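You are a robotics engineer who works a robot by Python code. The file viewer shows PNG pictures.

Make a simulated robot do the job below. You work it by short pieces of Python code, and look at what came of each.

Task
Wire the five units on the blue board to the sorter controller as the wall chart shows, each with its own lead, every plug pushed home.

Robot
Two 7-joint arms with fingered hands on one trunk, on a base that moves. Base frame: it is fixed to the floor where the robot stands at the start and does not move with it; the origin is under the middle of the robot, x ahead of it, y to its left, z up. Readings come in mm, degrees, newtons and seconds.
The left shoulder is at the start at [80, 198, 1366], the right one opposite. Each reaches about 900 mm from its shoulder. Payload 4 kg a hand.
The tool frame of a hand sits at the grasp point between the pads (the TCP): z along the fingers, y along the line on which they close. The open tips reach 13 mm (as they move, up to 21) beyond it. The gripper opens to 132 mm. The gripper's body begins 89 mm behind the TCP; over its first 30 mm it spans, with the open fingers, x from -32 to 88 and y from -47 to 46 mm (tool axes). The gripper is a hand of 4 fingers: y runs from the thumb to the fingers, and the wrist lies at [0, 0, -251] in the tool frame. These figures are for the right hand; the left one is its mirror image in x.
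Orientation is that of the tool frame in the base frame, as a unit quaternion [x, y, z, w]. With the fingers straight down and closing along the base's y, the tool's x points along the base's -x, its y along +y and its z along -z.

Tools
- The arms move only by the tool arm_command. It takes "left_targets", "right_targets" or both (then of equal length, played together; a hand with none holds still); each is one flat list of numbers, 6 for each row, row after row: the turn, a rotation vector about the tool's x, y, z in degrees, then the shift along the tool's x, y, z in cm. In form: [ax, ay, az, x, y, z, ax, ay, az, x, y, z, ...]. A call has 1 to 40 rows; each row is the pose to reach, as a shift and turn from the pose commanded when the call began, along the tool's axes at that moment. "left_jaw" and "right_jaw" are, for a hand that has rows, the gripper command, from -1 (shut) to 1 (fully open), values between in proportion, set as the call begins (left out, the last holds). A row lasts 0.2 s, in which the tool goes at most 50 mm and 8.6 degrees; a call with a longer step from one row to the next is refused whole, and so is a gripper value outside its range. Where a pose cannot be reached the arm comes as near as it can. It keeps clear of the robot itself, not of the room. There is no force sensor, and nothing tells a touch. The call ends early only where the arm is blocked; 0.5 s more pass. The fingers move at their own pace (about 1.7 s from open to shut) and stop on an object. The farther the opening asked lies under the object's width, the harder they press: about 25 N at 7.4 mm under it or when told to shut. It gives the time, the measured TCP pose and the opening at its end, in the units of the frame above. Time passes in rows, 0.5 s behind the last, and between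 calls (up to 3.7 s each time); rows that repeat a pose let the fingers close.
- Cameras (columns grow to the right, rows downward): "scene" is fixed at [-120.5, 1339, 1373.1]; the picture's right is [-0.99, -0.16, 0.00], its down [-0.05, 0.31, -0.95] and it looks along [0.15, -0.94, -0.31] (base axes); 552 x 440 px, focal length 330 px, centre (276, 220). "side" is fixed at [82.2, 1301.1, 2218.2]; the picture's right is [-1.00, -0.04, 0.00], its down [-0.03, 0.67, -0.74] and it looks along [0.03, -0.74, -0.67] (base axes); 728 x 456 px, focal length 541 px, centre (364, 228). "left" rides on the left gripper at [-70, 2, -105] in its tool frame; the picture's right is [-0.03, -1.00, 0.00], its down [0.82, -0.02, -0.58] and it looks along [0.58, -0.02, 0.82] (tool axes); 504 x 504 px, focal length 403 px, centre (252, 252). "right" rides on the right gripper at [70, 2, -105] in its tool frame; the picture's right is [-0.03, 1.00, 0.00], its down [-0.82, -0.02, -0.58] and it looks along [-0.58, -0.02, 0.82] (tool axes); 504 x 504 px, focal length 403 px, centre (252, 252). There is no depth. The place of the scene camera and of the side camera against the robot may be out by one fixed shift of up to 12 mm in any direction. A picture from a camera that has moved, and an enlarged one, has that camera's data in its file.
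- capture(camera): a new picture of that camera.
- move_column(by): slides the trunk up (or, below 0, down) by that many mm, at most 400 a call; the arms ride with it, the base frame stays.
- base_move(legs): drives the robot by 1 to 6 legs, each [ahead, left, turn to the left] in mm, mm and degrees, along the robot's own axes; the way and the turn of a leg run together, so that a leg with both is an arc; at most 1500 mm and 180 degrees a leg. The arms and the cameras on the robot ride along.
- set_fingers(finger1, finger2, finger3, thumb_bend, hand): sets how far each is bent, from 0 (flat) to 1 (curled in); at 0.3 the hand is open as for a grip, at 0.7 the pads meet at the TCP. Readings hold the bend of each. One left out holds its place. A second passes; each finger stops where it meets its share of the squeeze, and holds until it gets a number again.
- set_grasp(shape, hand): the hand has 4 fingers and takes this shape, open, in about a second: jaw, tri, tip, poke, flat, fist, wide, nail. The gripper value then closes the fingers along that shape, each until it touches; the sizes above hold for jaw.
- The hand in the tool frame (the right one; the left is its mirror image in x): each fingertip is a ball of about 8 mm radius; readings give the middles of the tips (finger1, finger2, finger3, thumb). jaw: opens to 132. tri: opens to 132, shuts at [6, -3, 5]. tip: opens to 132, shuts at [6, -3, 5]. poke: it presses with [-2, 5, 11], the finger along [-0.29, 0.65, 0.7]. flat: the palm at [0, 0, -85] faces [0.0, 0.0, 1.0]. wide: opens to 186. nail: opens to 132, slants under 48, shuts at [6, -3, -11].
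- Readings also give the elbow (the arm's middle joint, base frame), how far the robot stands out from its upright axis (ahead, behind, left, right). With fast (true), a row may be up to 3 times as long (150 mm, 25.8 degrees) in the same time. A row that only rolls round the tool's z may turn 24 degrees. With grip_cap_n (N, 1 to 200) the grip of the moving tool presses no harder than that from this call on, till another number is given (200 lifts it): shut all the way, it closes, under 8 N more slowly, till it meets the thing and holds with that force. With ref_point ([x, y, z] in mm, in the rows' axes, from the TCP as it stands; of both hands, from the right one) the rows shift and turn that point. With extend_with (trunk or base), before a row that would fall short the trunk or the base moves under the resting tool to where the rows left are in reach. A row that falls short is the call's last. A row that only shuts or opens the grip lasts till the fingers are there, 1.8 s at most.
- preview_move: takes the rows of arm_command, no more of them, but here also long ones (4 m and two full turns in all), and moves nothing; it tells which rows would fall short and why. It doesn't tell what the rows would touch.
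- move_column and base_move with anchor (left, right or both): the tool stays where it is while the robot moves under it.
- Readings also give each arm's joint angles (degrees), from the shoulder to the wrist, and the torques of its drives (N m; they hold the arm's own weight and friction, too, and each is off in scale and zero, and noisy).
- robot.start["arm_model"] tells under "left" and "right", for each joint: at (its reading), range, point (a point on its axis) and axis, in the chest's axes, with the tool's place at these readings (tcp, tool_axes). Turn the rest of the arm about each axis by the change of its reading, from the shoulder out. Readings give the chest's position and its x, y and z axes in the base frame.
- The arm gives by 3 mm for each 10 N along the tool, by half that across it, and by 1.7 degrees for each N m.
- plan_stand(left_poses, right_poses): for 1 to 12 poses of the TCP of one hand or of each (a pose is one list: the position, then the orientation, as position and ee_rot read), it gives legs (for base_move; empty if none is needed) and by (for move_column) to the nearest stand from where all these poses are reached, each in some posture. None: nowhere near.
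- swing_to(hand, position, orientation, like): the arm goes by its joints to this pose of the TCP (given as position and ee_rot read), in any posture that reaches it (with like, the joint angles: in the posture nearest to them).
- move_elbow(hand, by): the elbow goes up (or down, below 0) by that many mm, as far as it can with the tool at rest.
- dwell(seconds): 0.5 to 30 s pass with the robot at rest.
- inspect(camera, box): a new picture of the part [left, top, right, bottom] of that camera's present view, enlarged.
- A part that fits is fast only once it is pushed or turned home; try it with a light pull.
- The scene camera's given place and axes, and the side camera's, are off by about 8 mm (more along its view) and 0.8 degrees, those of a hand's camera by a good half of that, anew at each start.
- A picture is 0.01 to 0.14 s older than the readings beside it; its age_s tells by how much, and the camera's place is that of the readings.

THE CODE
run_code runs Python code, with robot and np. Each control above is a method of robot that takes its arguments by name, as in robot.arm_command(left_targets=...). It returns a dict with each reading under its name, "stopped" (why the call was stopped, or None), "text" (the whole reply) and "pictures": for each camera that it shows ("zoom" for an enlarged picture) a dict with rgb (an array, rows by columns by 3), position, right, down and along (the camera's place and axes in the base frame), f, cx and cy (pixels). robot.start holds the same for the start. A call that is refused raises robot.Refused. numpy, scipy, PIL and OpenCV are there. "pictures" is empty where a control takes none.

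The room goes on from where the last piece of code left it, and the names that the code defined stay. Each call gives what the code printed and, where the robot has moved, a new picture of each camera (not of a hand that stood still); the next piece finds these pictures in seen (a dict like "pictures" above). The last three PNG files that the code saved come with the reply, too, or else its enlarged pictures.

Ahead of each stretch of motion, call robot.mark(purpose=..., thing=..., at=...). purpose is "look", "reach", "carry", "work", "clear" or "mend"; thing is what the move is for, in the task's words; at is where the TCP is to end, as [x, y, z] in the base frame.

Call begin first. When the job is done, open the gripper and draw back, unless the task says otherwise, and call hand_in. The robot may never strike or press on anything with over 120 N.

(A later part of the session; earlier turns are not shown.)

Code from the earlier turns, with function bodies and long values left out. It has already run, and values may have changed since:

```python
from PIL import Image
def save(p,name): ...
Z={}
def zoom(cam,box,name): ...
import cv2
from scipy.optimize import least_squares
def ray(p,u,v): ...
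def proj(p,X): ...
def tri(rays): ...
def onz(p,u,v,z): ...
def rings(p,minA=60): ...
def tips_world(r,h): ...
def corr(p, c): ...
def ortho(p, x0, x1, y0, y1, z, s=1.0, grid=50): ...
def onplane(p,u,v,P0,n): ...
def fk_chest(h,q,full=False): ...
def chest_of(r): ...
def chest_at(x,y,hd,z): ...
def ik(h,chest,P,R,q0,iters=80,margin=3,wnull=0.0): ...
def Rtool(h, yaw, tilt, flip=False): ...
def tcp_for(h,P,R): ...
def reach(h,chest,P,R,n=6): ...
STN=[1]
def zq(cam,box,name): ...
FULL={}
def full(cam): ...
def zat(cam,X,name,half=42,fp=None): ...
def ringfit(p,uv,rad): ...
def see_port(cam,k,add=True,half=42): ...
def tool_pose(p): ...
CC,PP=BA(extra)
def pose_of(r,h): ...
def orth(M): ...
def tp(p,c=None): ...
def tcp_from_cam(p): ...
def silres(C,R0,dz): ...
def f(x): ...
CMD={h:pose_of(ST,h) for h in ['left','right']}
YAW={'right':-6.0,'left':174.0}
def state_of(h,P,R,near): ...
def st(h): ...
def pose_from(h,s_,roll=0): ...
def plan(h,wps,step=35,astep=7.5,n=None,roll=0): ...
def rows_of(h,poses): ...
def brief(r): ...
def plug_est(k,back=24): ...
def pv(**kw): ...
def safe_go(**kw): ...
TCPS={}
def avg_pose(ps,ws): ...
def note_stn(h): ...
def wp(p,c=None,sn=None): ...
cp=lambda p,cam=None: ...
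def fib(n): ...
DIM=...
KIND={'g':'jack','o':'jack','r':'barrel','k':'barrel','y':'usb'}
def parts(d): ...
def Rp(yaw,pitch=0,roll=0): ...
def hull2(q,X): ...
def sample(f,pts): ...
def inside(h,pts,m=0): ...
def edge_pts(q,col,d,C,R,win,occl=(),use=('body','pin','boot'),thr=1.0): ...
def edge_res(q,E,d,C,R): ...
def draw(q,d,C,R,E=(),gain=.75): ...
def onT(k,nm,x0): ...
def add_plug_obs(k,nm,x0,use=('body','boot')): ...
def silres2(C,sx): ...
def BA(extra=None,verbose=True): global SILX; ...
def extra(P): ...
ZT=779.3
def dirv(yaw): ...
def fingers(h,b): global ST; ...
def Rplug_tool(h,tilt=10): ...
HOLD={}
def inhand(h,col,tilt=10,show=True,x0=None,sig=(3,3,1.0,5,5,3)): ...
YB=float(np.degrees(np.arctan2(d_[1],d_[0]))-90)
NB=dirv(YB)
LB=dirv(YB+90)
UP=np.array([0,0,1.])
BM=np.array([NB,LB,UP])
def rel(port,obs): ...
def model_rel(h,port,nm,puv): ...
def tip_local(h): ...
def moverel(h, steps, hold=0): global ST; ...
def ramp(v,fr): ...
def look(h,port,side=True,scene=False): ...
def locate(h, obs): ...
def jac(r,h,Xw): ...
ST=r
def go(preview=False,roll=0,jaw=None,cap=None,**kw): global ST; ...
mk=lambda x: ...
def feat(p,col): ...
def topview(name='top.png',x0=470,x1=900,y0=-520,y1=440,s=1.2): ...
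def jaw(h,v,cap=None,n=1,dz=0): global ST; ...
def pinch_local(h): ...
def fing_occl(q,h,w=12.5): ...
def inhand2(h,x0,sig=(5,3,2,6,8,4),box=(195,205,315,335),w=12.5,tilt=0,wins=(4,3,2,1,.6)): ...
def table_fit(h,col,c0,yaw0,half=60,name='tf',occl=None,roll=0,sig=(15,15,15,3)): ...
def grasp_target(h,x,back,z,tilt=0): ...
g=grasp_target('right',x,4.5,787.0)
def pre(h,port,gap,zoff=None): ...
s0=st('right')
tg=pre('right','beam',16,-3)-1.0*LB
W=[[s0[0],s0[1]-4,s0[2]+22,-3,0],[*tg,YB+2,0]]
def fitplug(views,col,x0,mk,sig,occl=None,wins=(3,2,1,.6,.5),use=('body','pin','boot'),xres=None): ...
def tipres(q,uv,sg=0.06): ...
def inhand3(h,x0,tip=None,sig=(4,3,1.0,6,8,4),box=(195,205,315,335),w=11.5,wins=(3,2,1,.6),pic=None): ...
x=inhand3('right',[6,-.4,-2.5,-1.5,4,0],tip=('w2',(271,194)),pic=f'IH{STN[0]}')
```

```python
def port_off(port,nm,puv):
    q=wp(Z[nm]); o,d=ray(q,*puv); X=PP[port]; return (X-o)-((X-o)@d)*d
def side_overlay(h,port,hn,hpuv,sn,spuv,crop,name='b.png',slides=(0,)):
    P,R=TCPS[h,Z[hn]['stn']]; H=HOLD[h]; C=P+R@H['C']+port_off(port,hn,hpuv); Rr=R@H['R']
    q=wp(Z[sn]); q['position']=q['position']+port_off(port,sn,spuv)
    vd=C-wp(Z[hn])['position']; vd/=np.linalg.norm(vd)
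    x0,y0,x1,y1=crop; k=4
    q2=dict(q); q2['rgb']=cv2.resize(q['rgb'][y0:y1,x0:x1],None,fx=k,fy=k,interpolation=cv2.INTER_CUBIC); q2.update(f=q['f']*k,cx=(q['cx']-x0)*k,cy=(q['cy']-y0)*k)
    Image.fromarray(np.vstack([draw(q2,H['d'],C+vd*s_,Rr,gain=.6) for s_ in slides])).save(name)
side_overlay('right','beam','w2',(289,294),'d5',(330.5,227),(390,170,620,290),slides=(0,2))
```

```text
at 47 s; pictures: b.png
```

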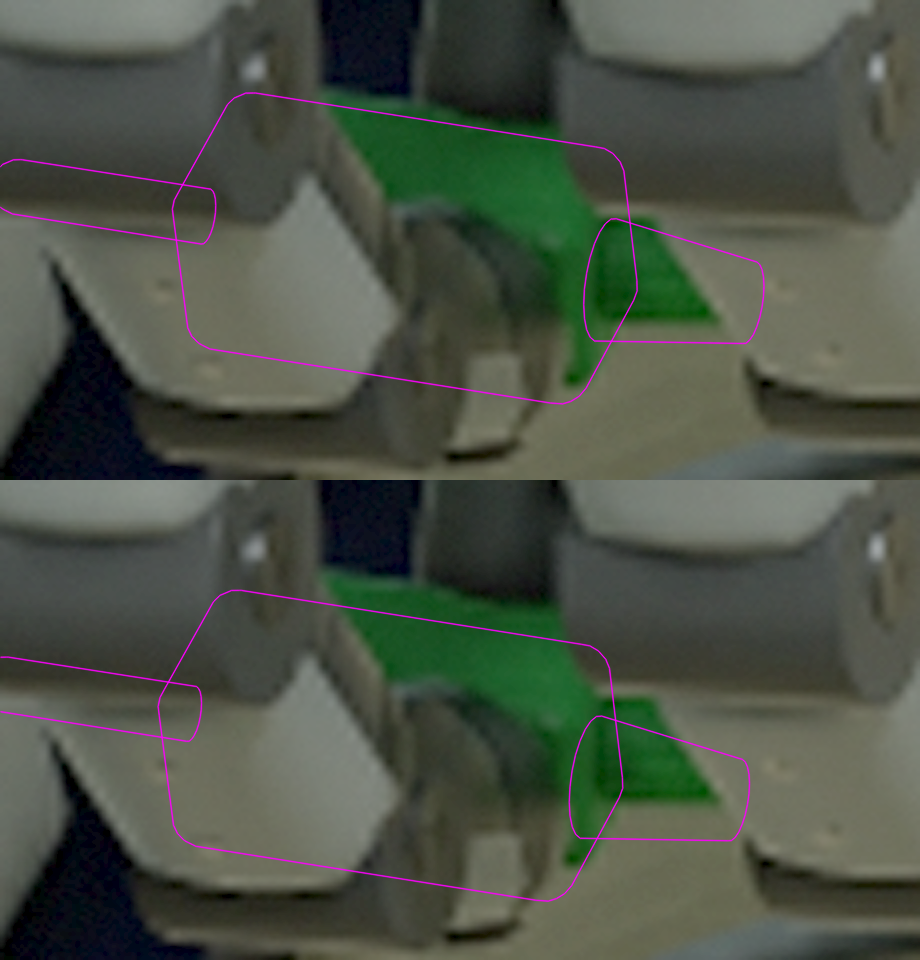

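```python
robot.mark(purpose='work',thing='green lead plug into the beam sensor',at=[round(x) for x in CMD['right'][0]+30*NB])
r=moverel('right',ramp((12.5,1.7,-4.4,-0.9,-5.2,0),(.4,.8,1)))
look('right','beam')
```

```text
t 47.9 stopped None meas-cmd (N,L,U) [-1.3   1.12  0.73] tips [[-18.6, 10.3, 3.8], [-18.3, -11.7, 4.4]] tq [0.14, 15.52, 13.47, 4.92, -0.07, -0.02, 0.03]
at 49 s; pictures: scene, right, side, a.png, b.png
```

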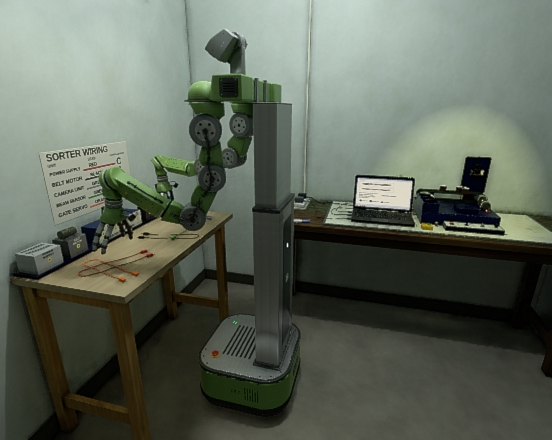

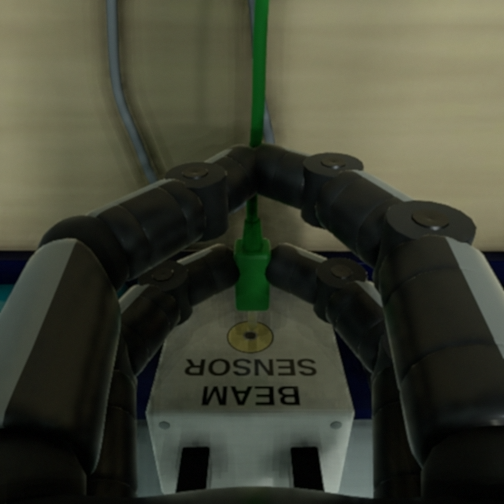

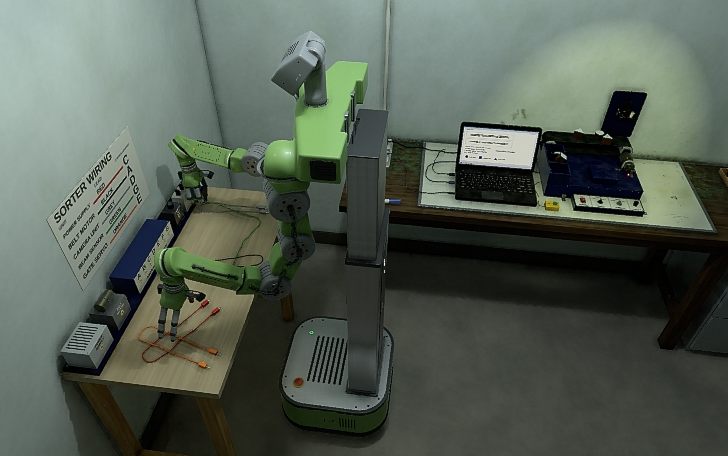

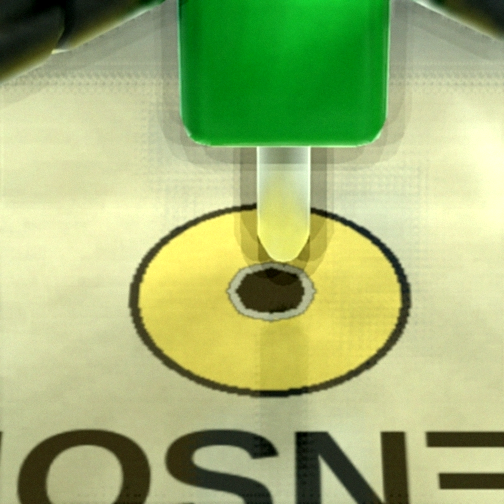

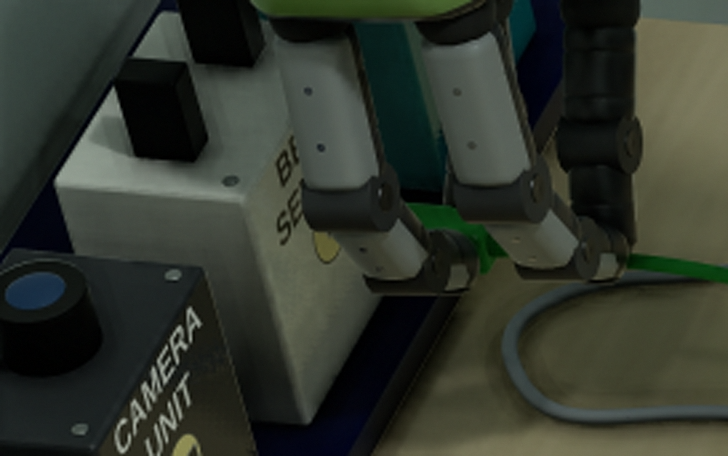

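```python
x=inhand3('right',HOLD['right']['x'],tip=('w2',(284,262)))
model_rel('right','beam','w2',(271.5,291.5))
side_overlay('right','beam','w2',(271.5,291.5),'d5',(330,226.3),(340,170,570,290),slides=(0,-1.5))
```

```text
n 64 med err 0.05 x [ 5.58 -0.41 -0.93 -1.21  5.24  0.02] sd [0.37 0.04 0.46 0.11 0.45 0.74] xres [0.1  0.01]
model tip rel port [-5.36  0.86  0.46] yaw -0.0 pitch 0.2 roll 0.0 off [ 0.33 -1.17  0.3 ]
at 53 s; pictures: ih.png, b.png
```

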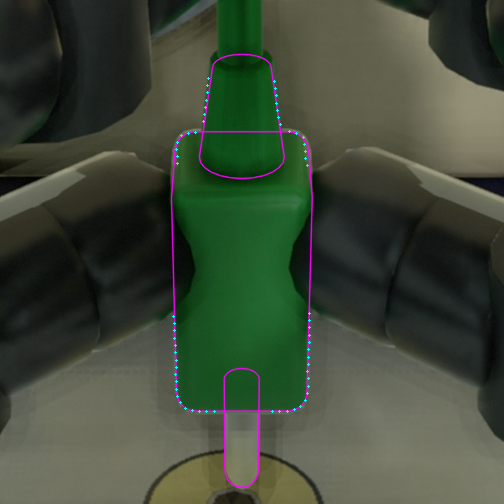

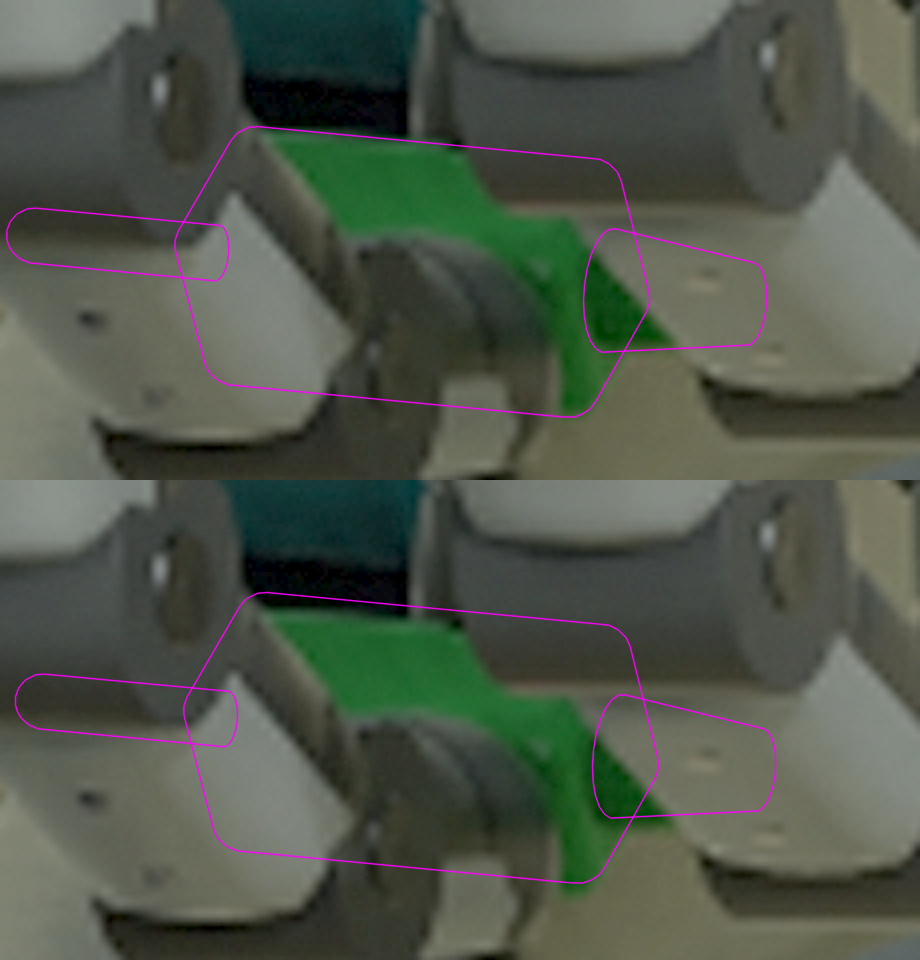

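```python
tq0=np.array(ST['right_joint torques'])
def force(h,tq0):
    P,R=pose_of(ST,h); Jv,axs=jac(ST,h,P+R@pinch_local(h)); dt=np.array(ST[h+'_joint torques'])-tq0
    w=1/np.array([.5,1.0,.6,.35,.08,.08,.05]); F=np.linalg.lstsq((Jv@BM.T)*w[:,None],dt*w,rcond=None)[0]; print('force by hand (N,L,U)',F); return F
r=moverel('right',[(1.5,-.85,-.35),(3.5,-.85,-.35),(6,-.85,-.35),(8.5,-.85,-.35),(10.5,-.85,-.35)])
force('right',tq0); look('right','beam',side=False); x=inhand3('right',HOLD['right']['x'],sig=(6,3,.5,6,2,4),wins=(6,4,3,2,1,.6))
```

```text
t 58.1 stopped None meas-cmd (N,L,U) [-1.75 -0.17  0.09] tips [[-18.6, 10.3, 3.8], [-18.2, -11.2, 4.8]] tq [0.7, 17.61, 14.62, 5.77, -0.12, -0.38, 0.06]
force by hand (N,L,U) [ 1.93 -0.59  1.24]
n 66 med err 0.03 x [ 5.49 -0.26 -0.66 -0.46  7.56  0.22] sd [0.31 0.06 0.38 0.22 1.6  0.92] xres []
at 58 s; pictures: scene, right, side, a.png, ih.png
```

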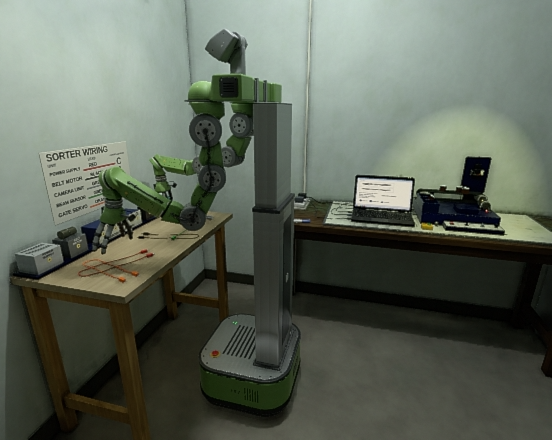

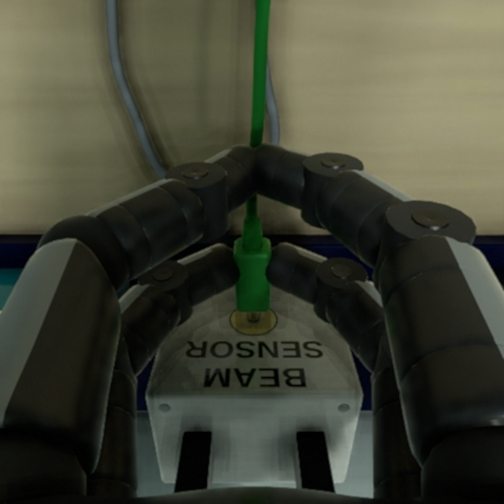

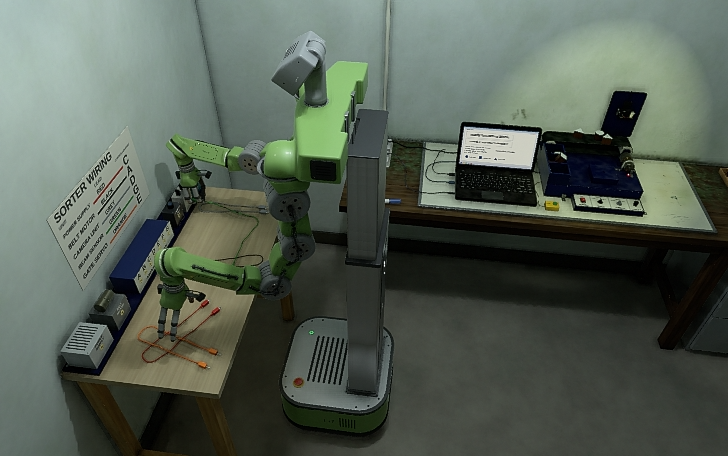

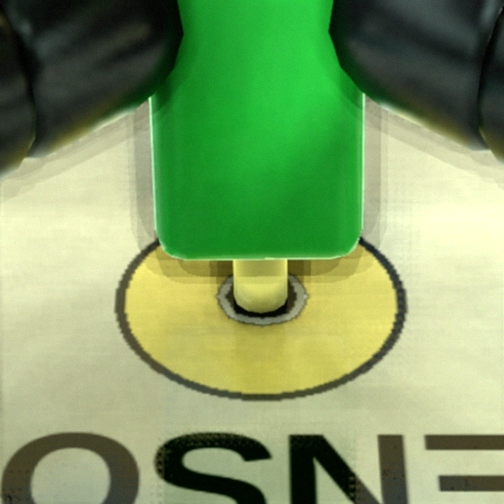

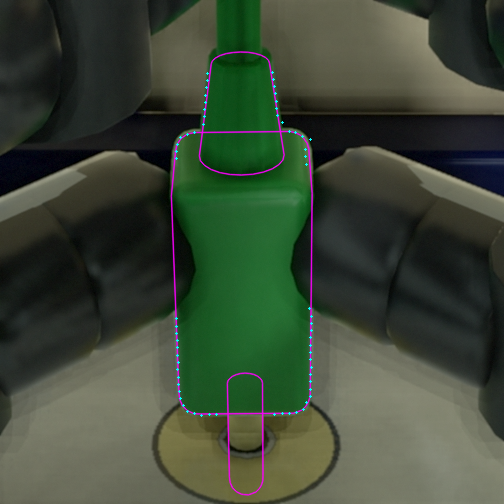

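```python
model_rel('right','beam','w2',(261.5,297.5))
r=moverel('right',[(2.5,0,0),(5,0,0),(7.5,0,0),(9.3,0,0)])
force('right',tq0); look('right','beam',side=True); x=inhand3('right',HOLD['right']['x'],sig=(6,3,.5,6,2,4),wins=(6,4,3,2,1,.6))
```

```text
model tip rel port [ 4.26 -0.02  0.84] yaw 0.7 pitch 2.5 roll 0.2 off [ 0.13 -0.63  0.11]
t 59.2 stopped None meas-cmd (N,L,U) [-4.56  0.99 -0.71] tips [[-18.6, 10.3, 3.8], [-18.2, -11.2, 4.8]] tq [0.25, 20.82, 16.16, 6.76, 0.01, -1.6, 0.05]
force by hand (N,L,U) [ 9.7  -1.23 -1.46]
n 67 med err 0.06 x [ 4.92 -0.07 -0.25 -0.45  9.44  0.27] sd [0.3  0.07 0.37 0.23 1.65 0.99] xres []
at 59 s; pictures: scene, right, side, a.png, b.png, ih.png
```

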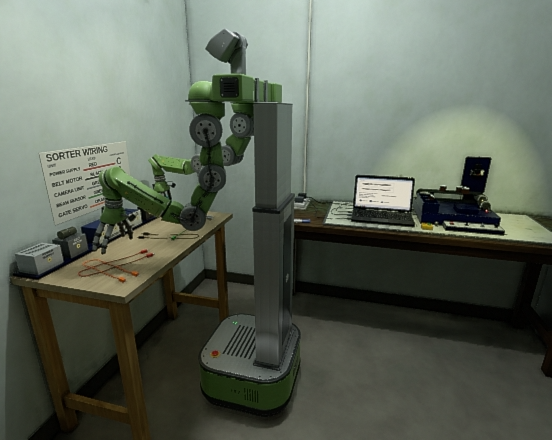

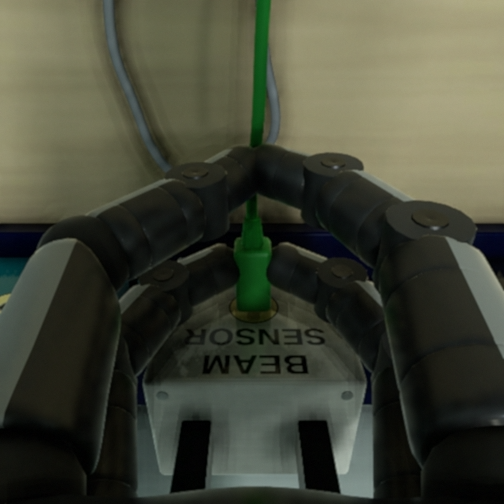

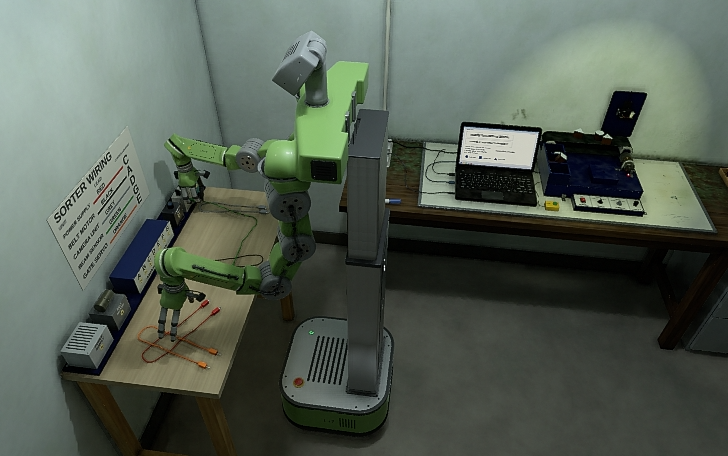

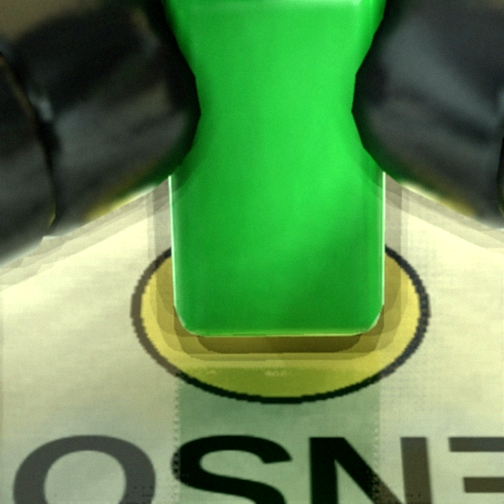

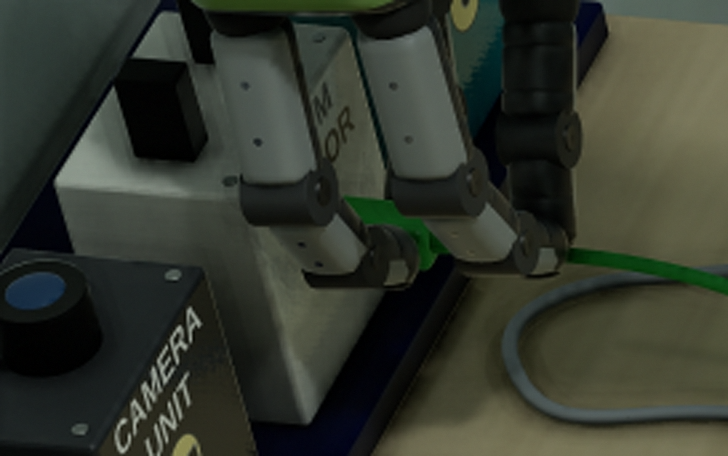

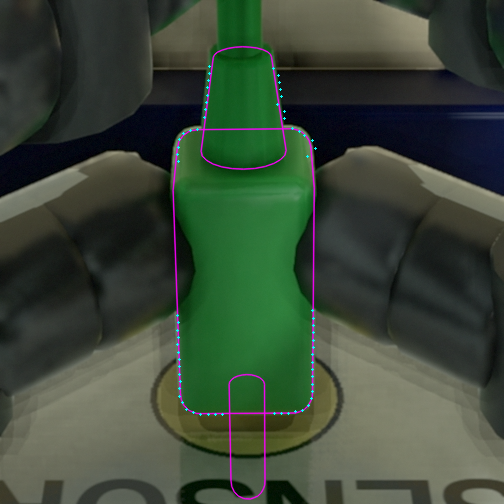

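```python
def ring_model(q,X,rad):
    a=np.linspace(0,2*np.pi,90); return proj(q,X+rad*(np.cos(a)[:,None]*LB+np.sin(a)[:,None]*UP))
def gap_est(port,nm,ring_far_row,ring_cols,edge_row,d,Rr=9.4):
    # ring_far_row: outer edge of the ring's top (lowest row); ring_cols: its outer left/right; edge_row: plug's front top edge
    q=wp(Z[nm]); X=PP[port]
    def f(x):
        U=ring_model(q,X+x,Rr); return [U[:,1].max()-ring_far_row,U[:,0].min()-ring_cols[0],U[:,0].max()-ring_cols[1],*(x*0.5)]
    s_=least_squares(f,np.zeros(3)); X=X+s_.x; Rb=Rp(YB)
    g=lambda gp: proj(q,parts(d)['body']@Rb.T+X-NB*(gp+d['L']/2))[:,1].max()-edge_row
    from scipy.optimize import brentq
    gp=brentq(g,-8,20); print('gap',round(gp,2),'ring res',np.round(s_.fun[:3],1),'shift',BM@s_.x); return gp
gap_est('beam','w2',405,(131,431),336,DIM['jack'])
r=moverel('right',[(1.3,0,0),(2.6,0,0)])
force('right',tq0); look('right','beam',side=False)
```

```text
gap 1.77 ring res [ 0.   0.5 -0.5] shift [-2.13  1.66  2.94]
t 59.8 stopped None meas-cmd (N,L,U) [-5.55  0.85 -0.4 ] tips [[-18.6, 10.3, 3.8], [-18.2, -11.2, 4.8]] tq [-0.41, 23.24, 17.04, 7.42, 0.16, -2.43, 0.17]
force by hand (N,L,U) [15.18 -1.45 -3.57]
at 60 s; pictures: scene, side, a.png
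```

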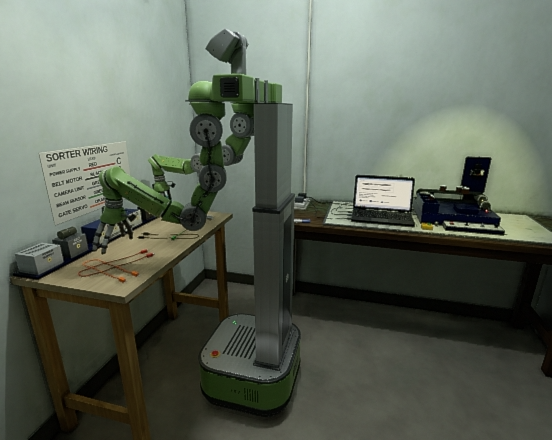

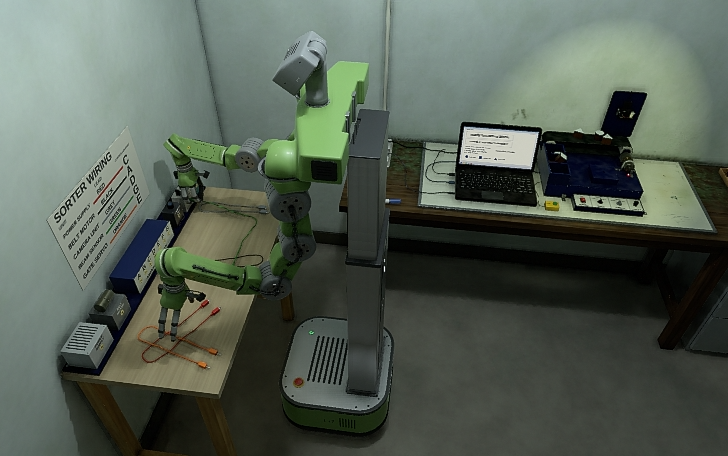

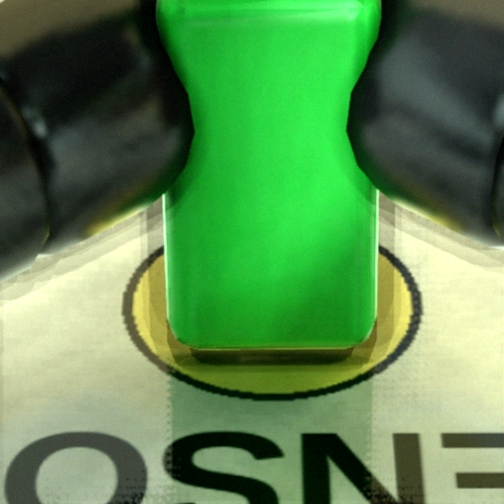

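```python
gap_est('beam','w2',401,(122,423),348,DIM['jack'],9.6)
r=moverel('right',[(-2.5,0,0),(-5,0,0)])
force('right',tq0); look('right','beam',side=False)
```

```text
gap 0.48 ring res [-0.   0.1 -0.1] shift [-0.19  1.44  0.65]
t 60.5 stopped None meas-cmd (N,L,U) [-1.06  1.29 -0.42] tips [[-18.6, 10.3, 3.8], [-18.2, -11.2, 4.8]] tq [0.58, 19.09, 14.45, 5.45, -0.05, -0.54, -0.02]
force by hand (N,L,U) [ 3.11 -0.46  0.15]
at 61 s; pictures: scene, side, a.png
```

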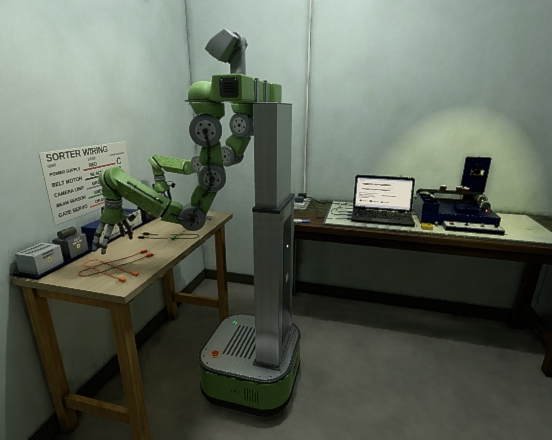

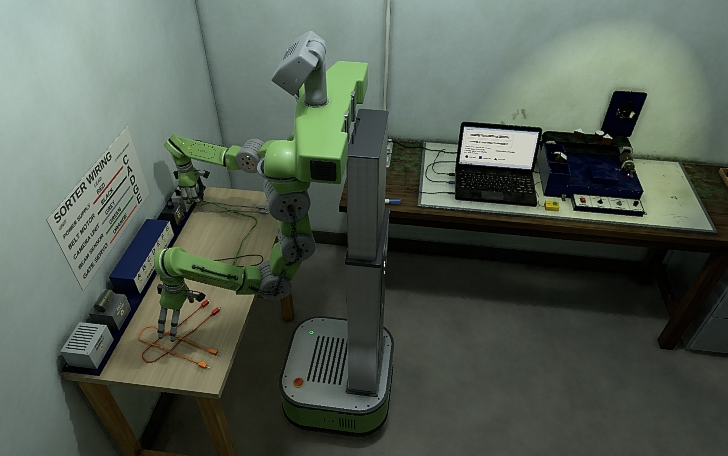

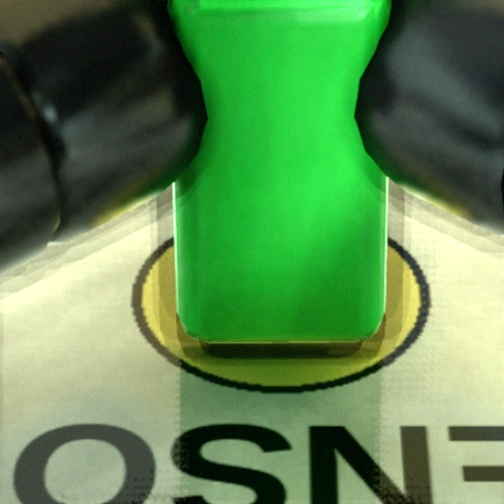

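```python
gap_est('beam','w2',393,(131,431),342,DIM['jack'],9.6)
r=moverel('right',[(-1.5,0,0),(-3,0,0)])
force('right',tq0); look('right','beam',side=False)
```

```text
gap 0.3 ring res [ 0.   0.1 -0.1] shift [-0.92  1.71  0.28]
t 61.2 stopped None meas-cmd (N,L,U) [1.94 1.38 0.78] tips [[-18.6, 10.3, 3.8], [-18.2, -11.2, 4.8]] tq [1.18, 15.9, 12.48, 4.7, -0.4, 0.78, 0.02]
force by hand (N,L,U) [-6.09 -0.39  3.88]
at 61 s; pictures: scene, side, a.png
```

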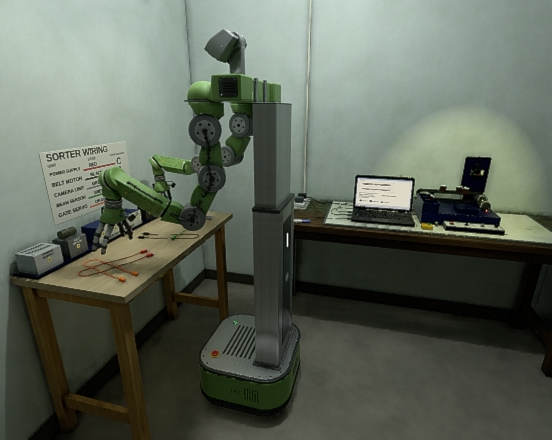

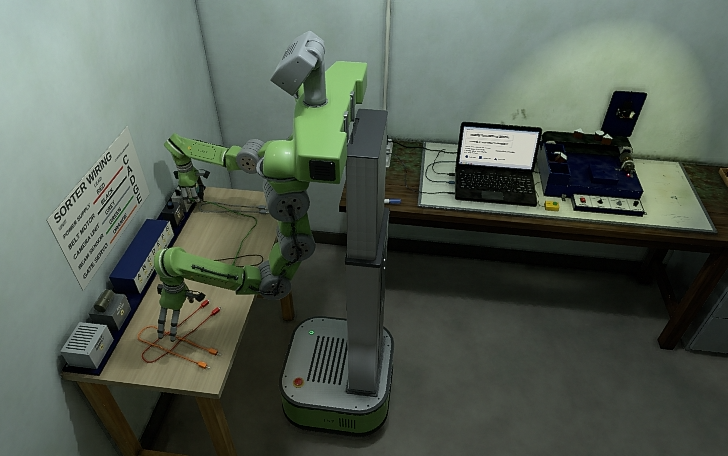

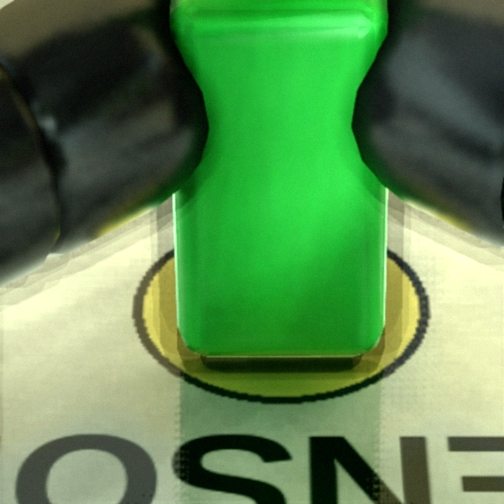

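```python
gap_est('beam','w2',404,(132,430),355,DIM['jack'],9.6)
full('scene'); a=zat('scene',[600,-40,785],'sc_g1',20); save(a,'a.png')
full('side'); a=zat('side',[600,-40,785],'sd_g1',30); save(a,'b.png')
```

```text
gap 0.18 ring res [-0.   0.1 -0.1] shift [-0.22  1.79  0.87]
at 61 s; pictures: a.png, b.png
```

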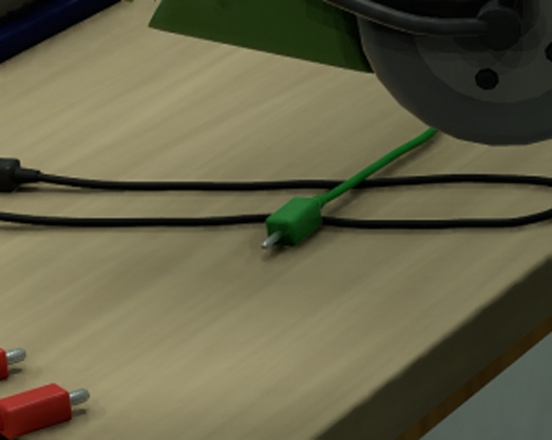

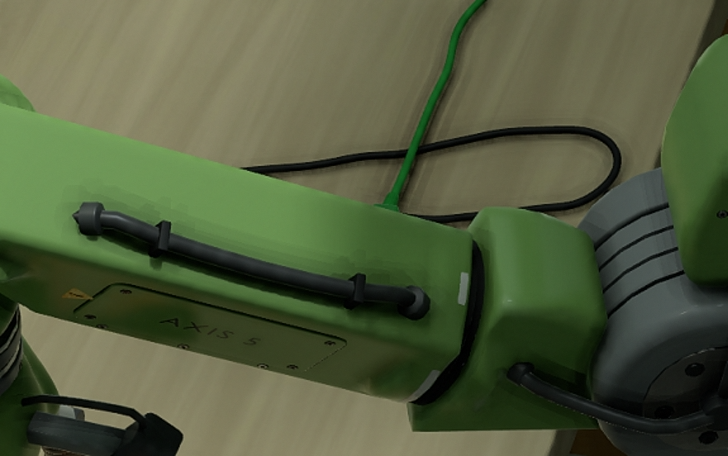

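```python
q=wp(Z['sc_g1']); c=onz(q,294,221,787.5); t_=onz(q,264,246,784.5); b_=onz(q,333,195,790); print(c,t_,b_,np.degrees(np.arctan2(*(t_-b_)[[1,0]])))
def sync(h):
    s_=state_of(h,*CMD[h],YAW[h]); YAW[h]=s_[3]
def release(h,w=25,fwd=1.8):
    global ST
    P0,R0=CMD[h]; poses=[(P0+NB*fwd,R0)]*3
    r=robot.arm_command(**{h+'_targets':rows_of(h,poses),h+'_jaw':-1+2*w/WMAX[h]}); ST=r; STN[0]+=1; CMD[h]=poses[-1]
    print('t',r['clock'],'w',r[h+'_gripper_width'],r[h+'_fingertips'],'tq',r[h+'_joint torques']); return r
WMAX={'right':186,'left':132}
robot.mark(purpose='clear',thing='green lead plug in the beam sensor',at=[785,-360,880])
r=release('right')
yw=float(np.degrees(np.arctan2(*(t_-b_)[[1,0]])))
s0=st('right'); g=c-4.5*dirv(yw)
W=[[s0[0]-10,s0[1]+1,s0[2]+28,s0[3],-2],[730,-260,880,20,0],[g[0]+10,g[1]-15,845,yw-8,0],[g[0],g[1],822,yw,0]]
if r['right_gripper_width']>20:
    robot.mark(purpose='reach',thing='green lead, second plug',at=[round(x) for x in pose_from('right',W[-1])[0]])
    r=safe_go(right=dict(wps=W,step=32))
    note_stn('right'); x=table_fit('right','g',c,yw)
```

```text
[589.71 -33.67 787.5 ] [593.03 -11.68 784.5 ] [583.67 -59.38 790.  ] 78.89985431557464
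t 62.2 w 25.9 [[17.6, 18.8, 4.6], [-18.2, 21.0, 5.1], [-18.2, -21.2, 4.8], [17.6, -21.2, 4.8]] tq [0.74, 17.32, 13.73, 5.05, -0.09, 0.14, 0.02]
16 rows t 66.4 stopped None
right meas [588.25 -39.76 822.28  78.72  -0.06] cmd [588.84 -38.09 822.    78.9    0.  ] q [-34.6, -30.6, 68.3, 65.1, 133.6, 128.7, -6.2] tq [1.17, 6.42, 12.32, 5.34, -0.04, -0.09, 0.04] 
  w 25.9 wide [[17.6, 18.8, 4.6], [-18.2, 21.0, 5.1], [-18.2, -21.2, 4.8], [17.6, -21.2, 4.8]]
n 104 med err 0.14 x [590.79 -34.62  85.62  -3.03] sd [0.05 0.08 0.2  0.71] xres []
at 66 s; pictures: scene, right, side, tf.png
```

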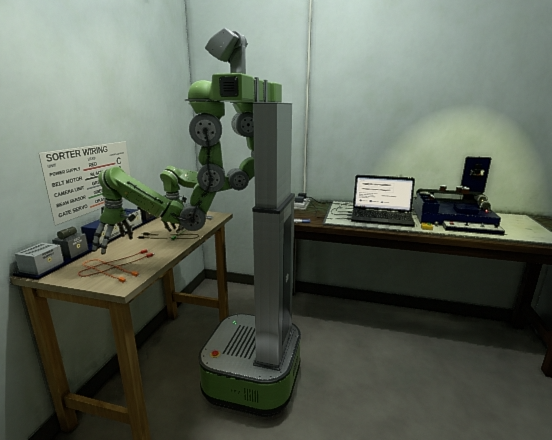

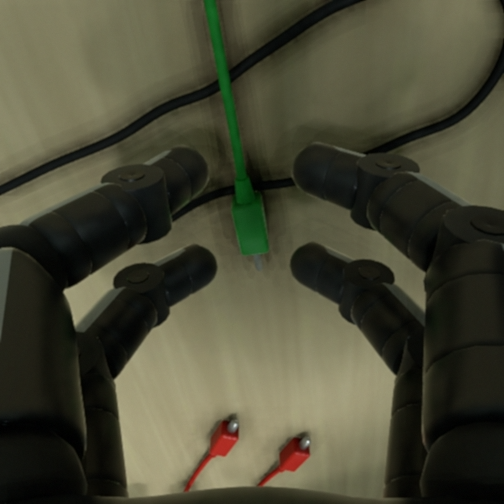

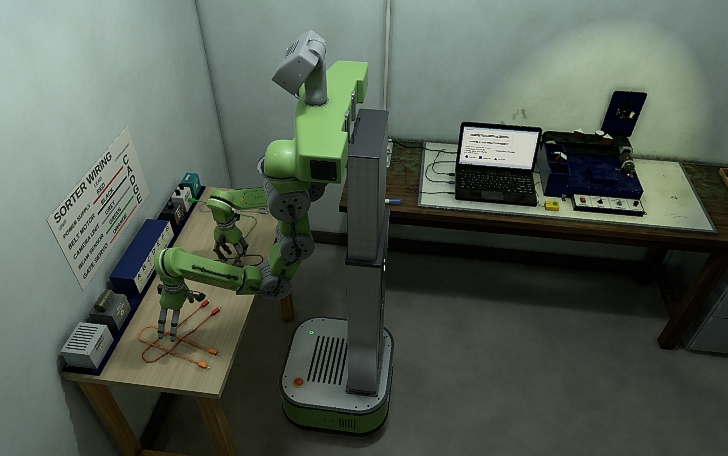

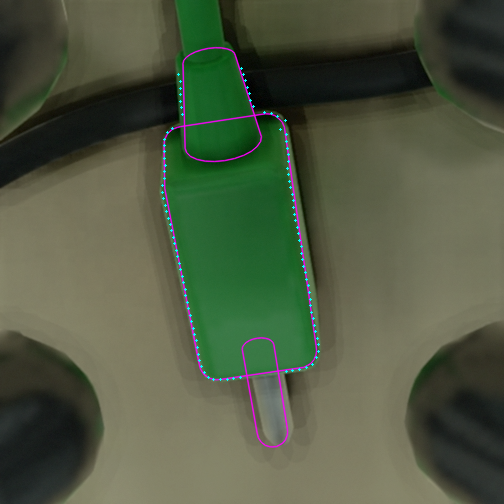

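```python
def foot(h,g,w=21,size=70,name='a.png',p=None,zl=ZT+2):
    p=p or FULL[h]; s_=4; x0,x1,y0,y1=g[0]-size,g[0]+size,g[1]-size,g[1]+size
    im=ortho(wp(p),x0,x1,y0,y1,zl,s_,20); f=dirv(g[3]); l=dirv(g[3]+90)
    for a in(0,-36):
        for b in(-w,w,-11,11):
            X=np.array(g[:3])+a*f+b*l; cv2.circle(im,(int((y1-X[1])*s_),int((x1-X[0])*s_)),8*s_,(255,0,255) if abs(b)==w else (0,255,255),1)
    Image.fromarray(im).save(name)
g=grasp_target('right',x,3.0,788.7); foot('right',g)
full('side'); a=zat('side',PP['beam']-15*NB,'x',14); save(a,'b.png')
full('scene'); a=zq('scene',[120,205,200,265],'x2'); Image.fromarray(ortho(wp(a),500,700,-140,60,ZT+2,3,20)).save('c.png')
```

```text
target [590.91 -36.41 788.7 ] cmd-meas [0.35 1.2  0.  ]
at 66 s; pictures: a.png, b.png, c.png
```

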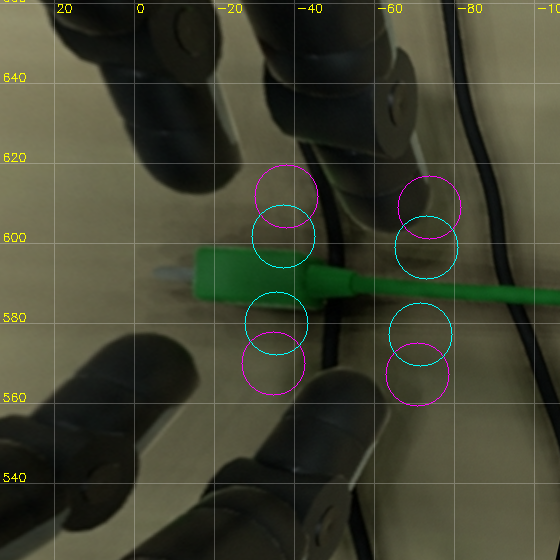

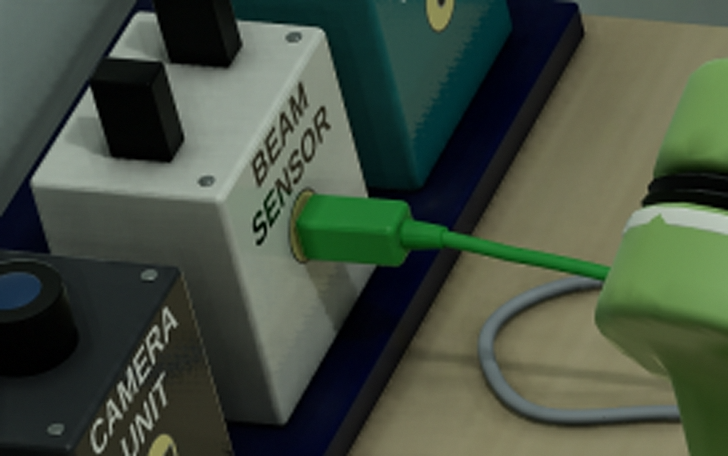

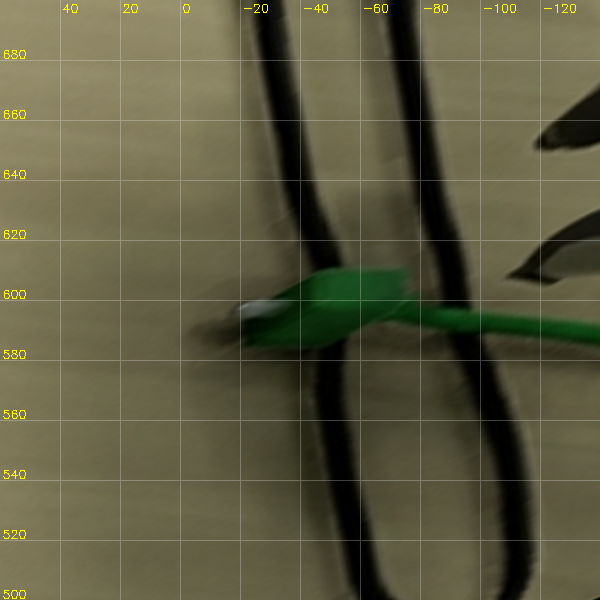

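```python
def grab(h,col,g,back):
    r=safe_go(**{h:dict(wps=[g],step=9)})
    if r is None: return
    r=jaw(h,-1); HOLD[h]=dict(col=col,d=DIM[KIND[col]])
    note_stn(h); return inhand3(h,[back,0,-2,0,2,0],sig=(4,3,.8,6,3,4),w=13)
x=grab('right','g',g,3.0)
```

```text
6 rows t 67.9 stopped None
right meas [590.4  -35.97 789.95  85.54  -0.16] cmd [590.91 -36.41 788.7   85.62   0.  ] q [-34.7, -27.2, 62.8, 62.8, 137.9, 121.9, -8.8] tq [0.16, 6.95, 11.98, 5.13, -0.19, 0.06, -0.01] 
  w 25.9 wide [[17.6, 18.8, 4.6], [-18.2, 21.0, 5.1], [-18.2, -21.2, 4.8], [17.6, -21.2, 4.8]]
t 69.2 [590.5  -34.67 789.55  85.54  -0.16] w 0.0 [0.68, 0.66, 0.66, 0.7] [[18.0, 10.9, 5.6], [-18.4, 14.0, 6.4], [-18.1, -14.1, 5.7], [18.2, -6.3, 6.9]] tq [0.16, 5.59, 10.75, 4.25, -0.02, 0.12, 0.06]
n 72 med err 0.1 x [ 1.55  0.16 -3.03 -2.58  1.54  2.38] sd [0.38 0.05 0.53 0.23 1.62 0.73] xres []
at 69 s; pictures: scene, right, side, ih.png
```

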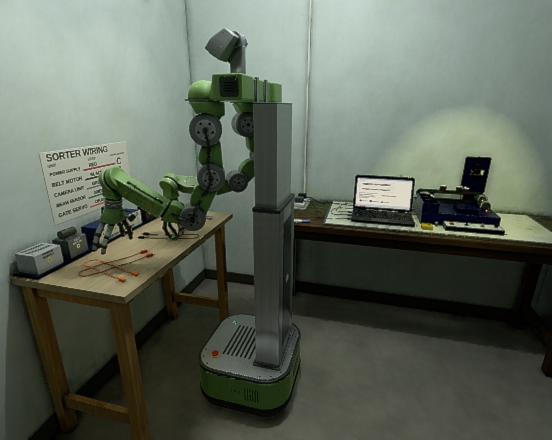

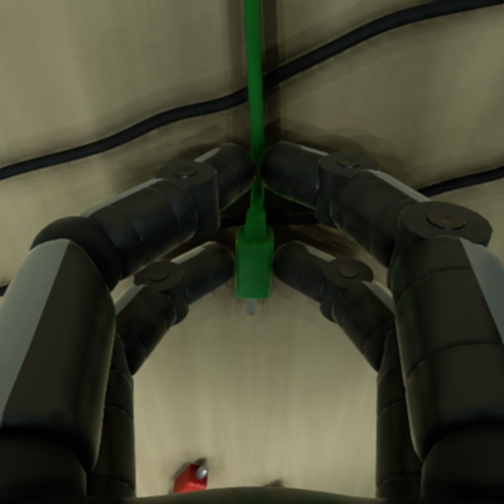

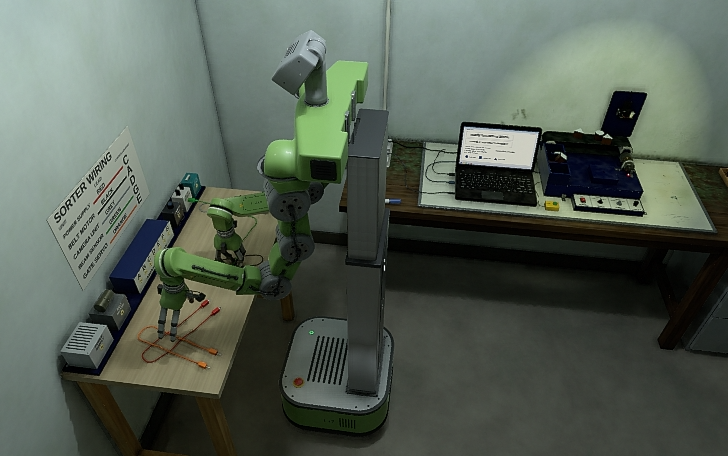

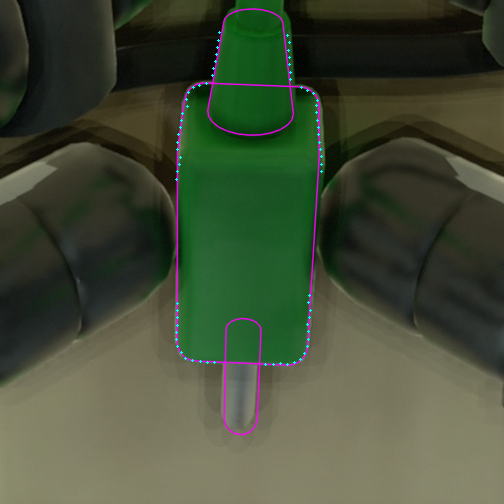

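```python
def carry(h,port,vias,label,gap=14,zoff=-1.8,tilt=-2,step=28,yawadd=0,lift=24):
    s0=st(h); x=HOLD[h]['x']; tg=pre(h,port,gap,zoff)
    yb=YB+yawadd-x[3]*0.6
    W=[[s0[0],s0[1],s0[2]+4,s0[3],s0[4]],[s0[0],s0[1],s0[2]+lift,s0[3],s0[4]]]+vias+[[*tg,yb,tilt]]
    robot.mark(purpose='carry',thing=label,at=[round(v) for v in pose_from(h,W[-1])[0]])
    r=safe_go(**{h:dict(wps=W,step=step)})
    return r
def look2(h,port,side=True,scene=False):
    note_stn(h); d=HOLD[h]['d']
    P,R=TCPS[h,STN[0]]; T=P+R@tip_local(h)
    a=zat(h,(PP[port]+T)/2,'w2',42); im=a['rgb'].astype(float); lo,hi=np.percentile(im,(1,99)); Image.fromarray(np.clip((im-lo)/(hi-lo)*255,0,255).astype(np.uint8)).save('a.png')
    if side: full('side'); save(zat('side',PP[port]-20*NB,'d5',14),'b.png')
    if scene: full('scene'); save(zat('scene',PP[port]-20*NB,'s5',14),'c.png')
r=carry('right','G',[[660,-75,850,50,0],[760,-150,838,2,-1]],'green lead plug to port G')
look2('right','G',scene=True)
```

```text
17 rows t 73.1 stopped None
right meas [ 806.64 -163.15  832.36   -3.89   -2.05] cmd [ 807.68 -161.76  831.13   -4.09   -2.  ] q [-13.0, 20.4, 36.0, 42.0, 136.1, 125.1, 57.1] tq [0.63, 15.56, 13.63, 5.36, -0.1, -0.07, 0.04] 
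  w 0.0 wide [[18.3, 5.0, 4.4], [-17.5, 12.3, 5.1], [-18.0, -11.3, 5.0], [18.1, -4.5, 5.3]]
at 75 s; pictures: scene, right, side, a.png, b.png, c.png
```

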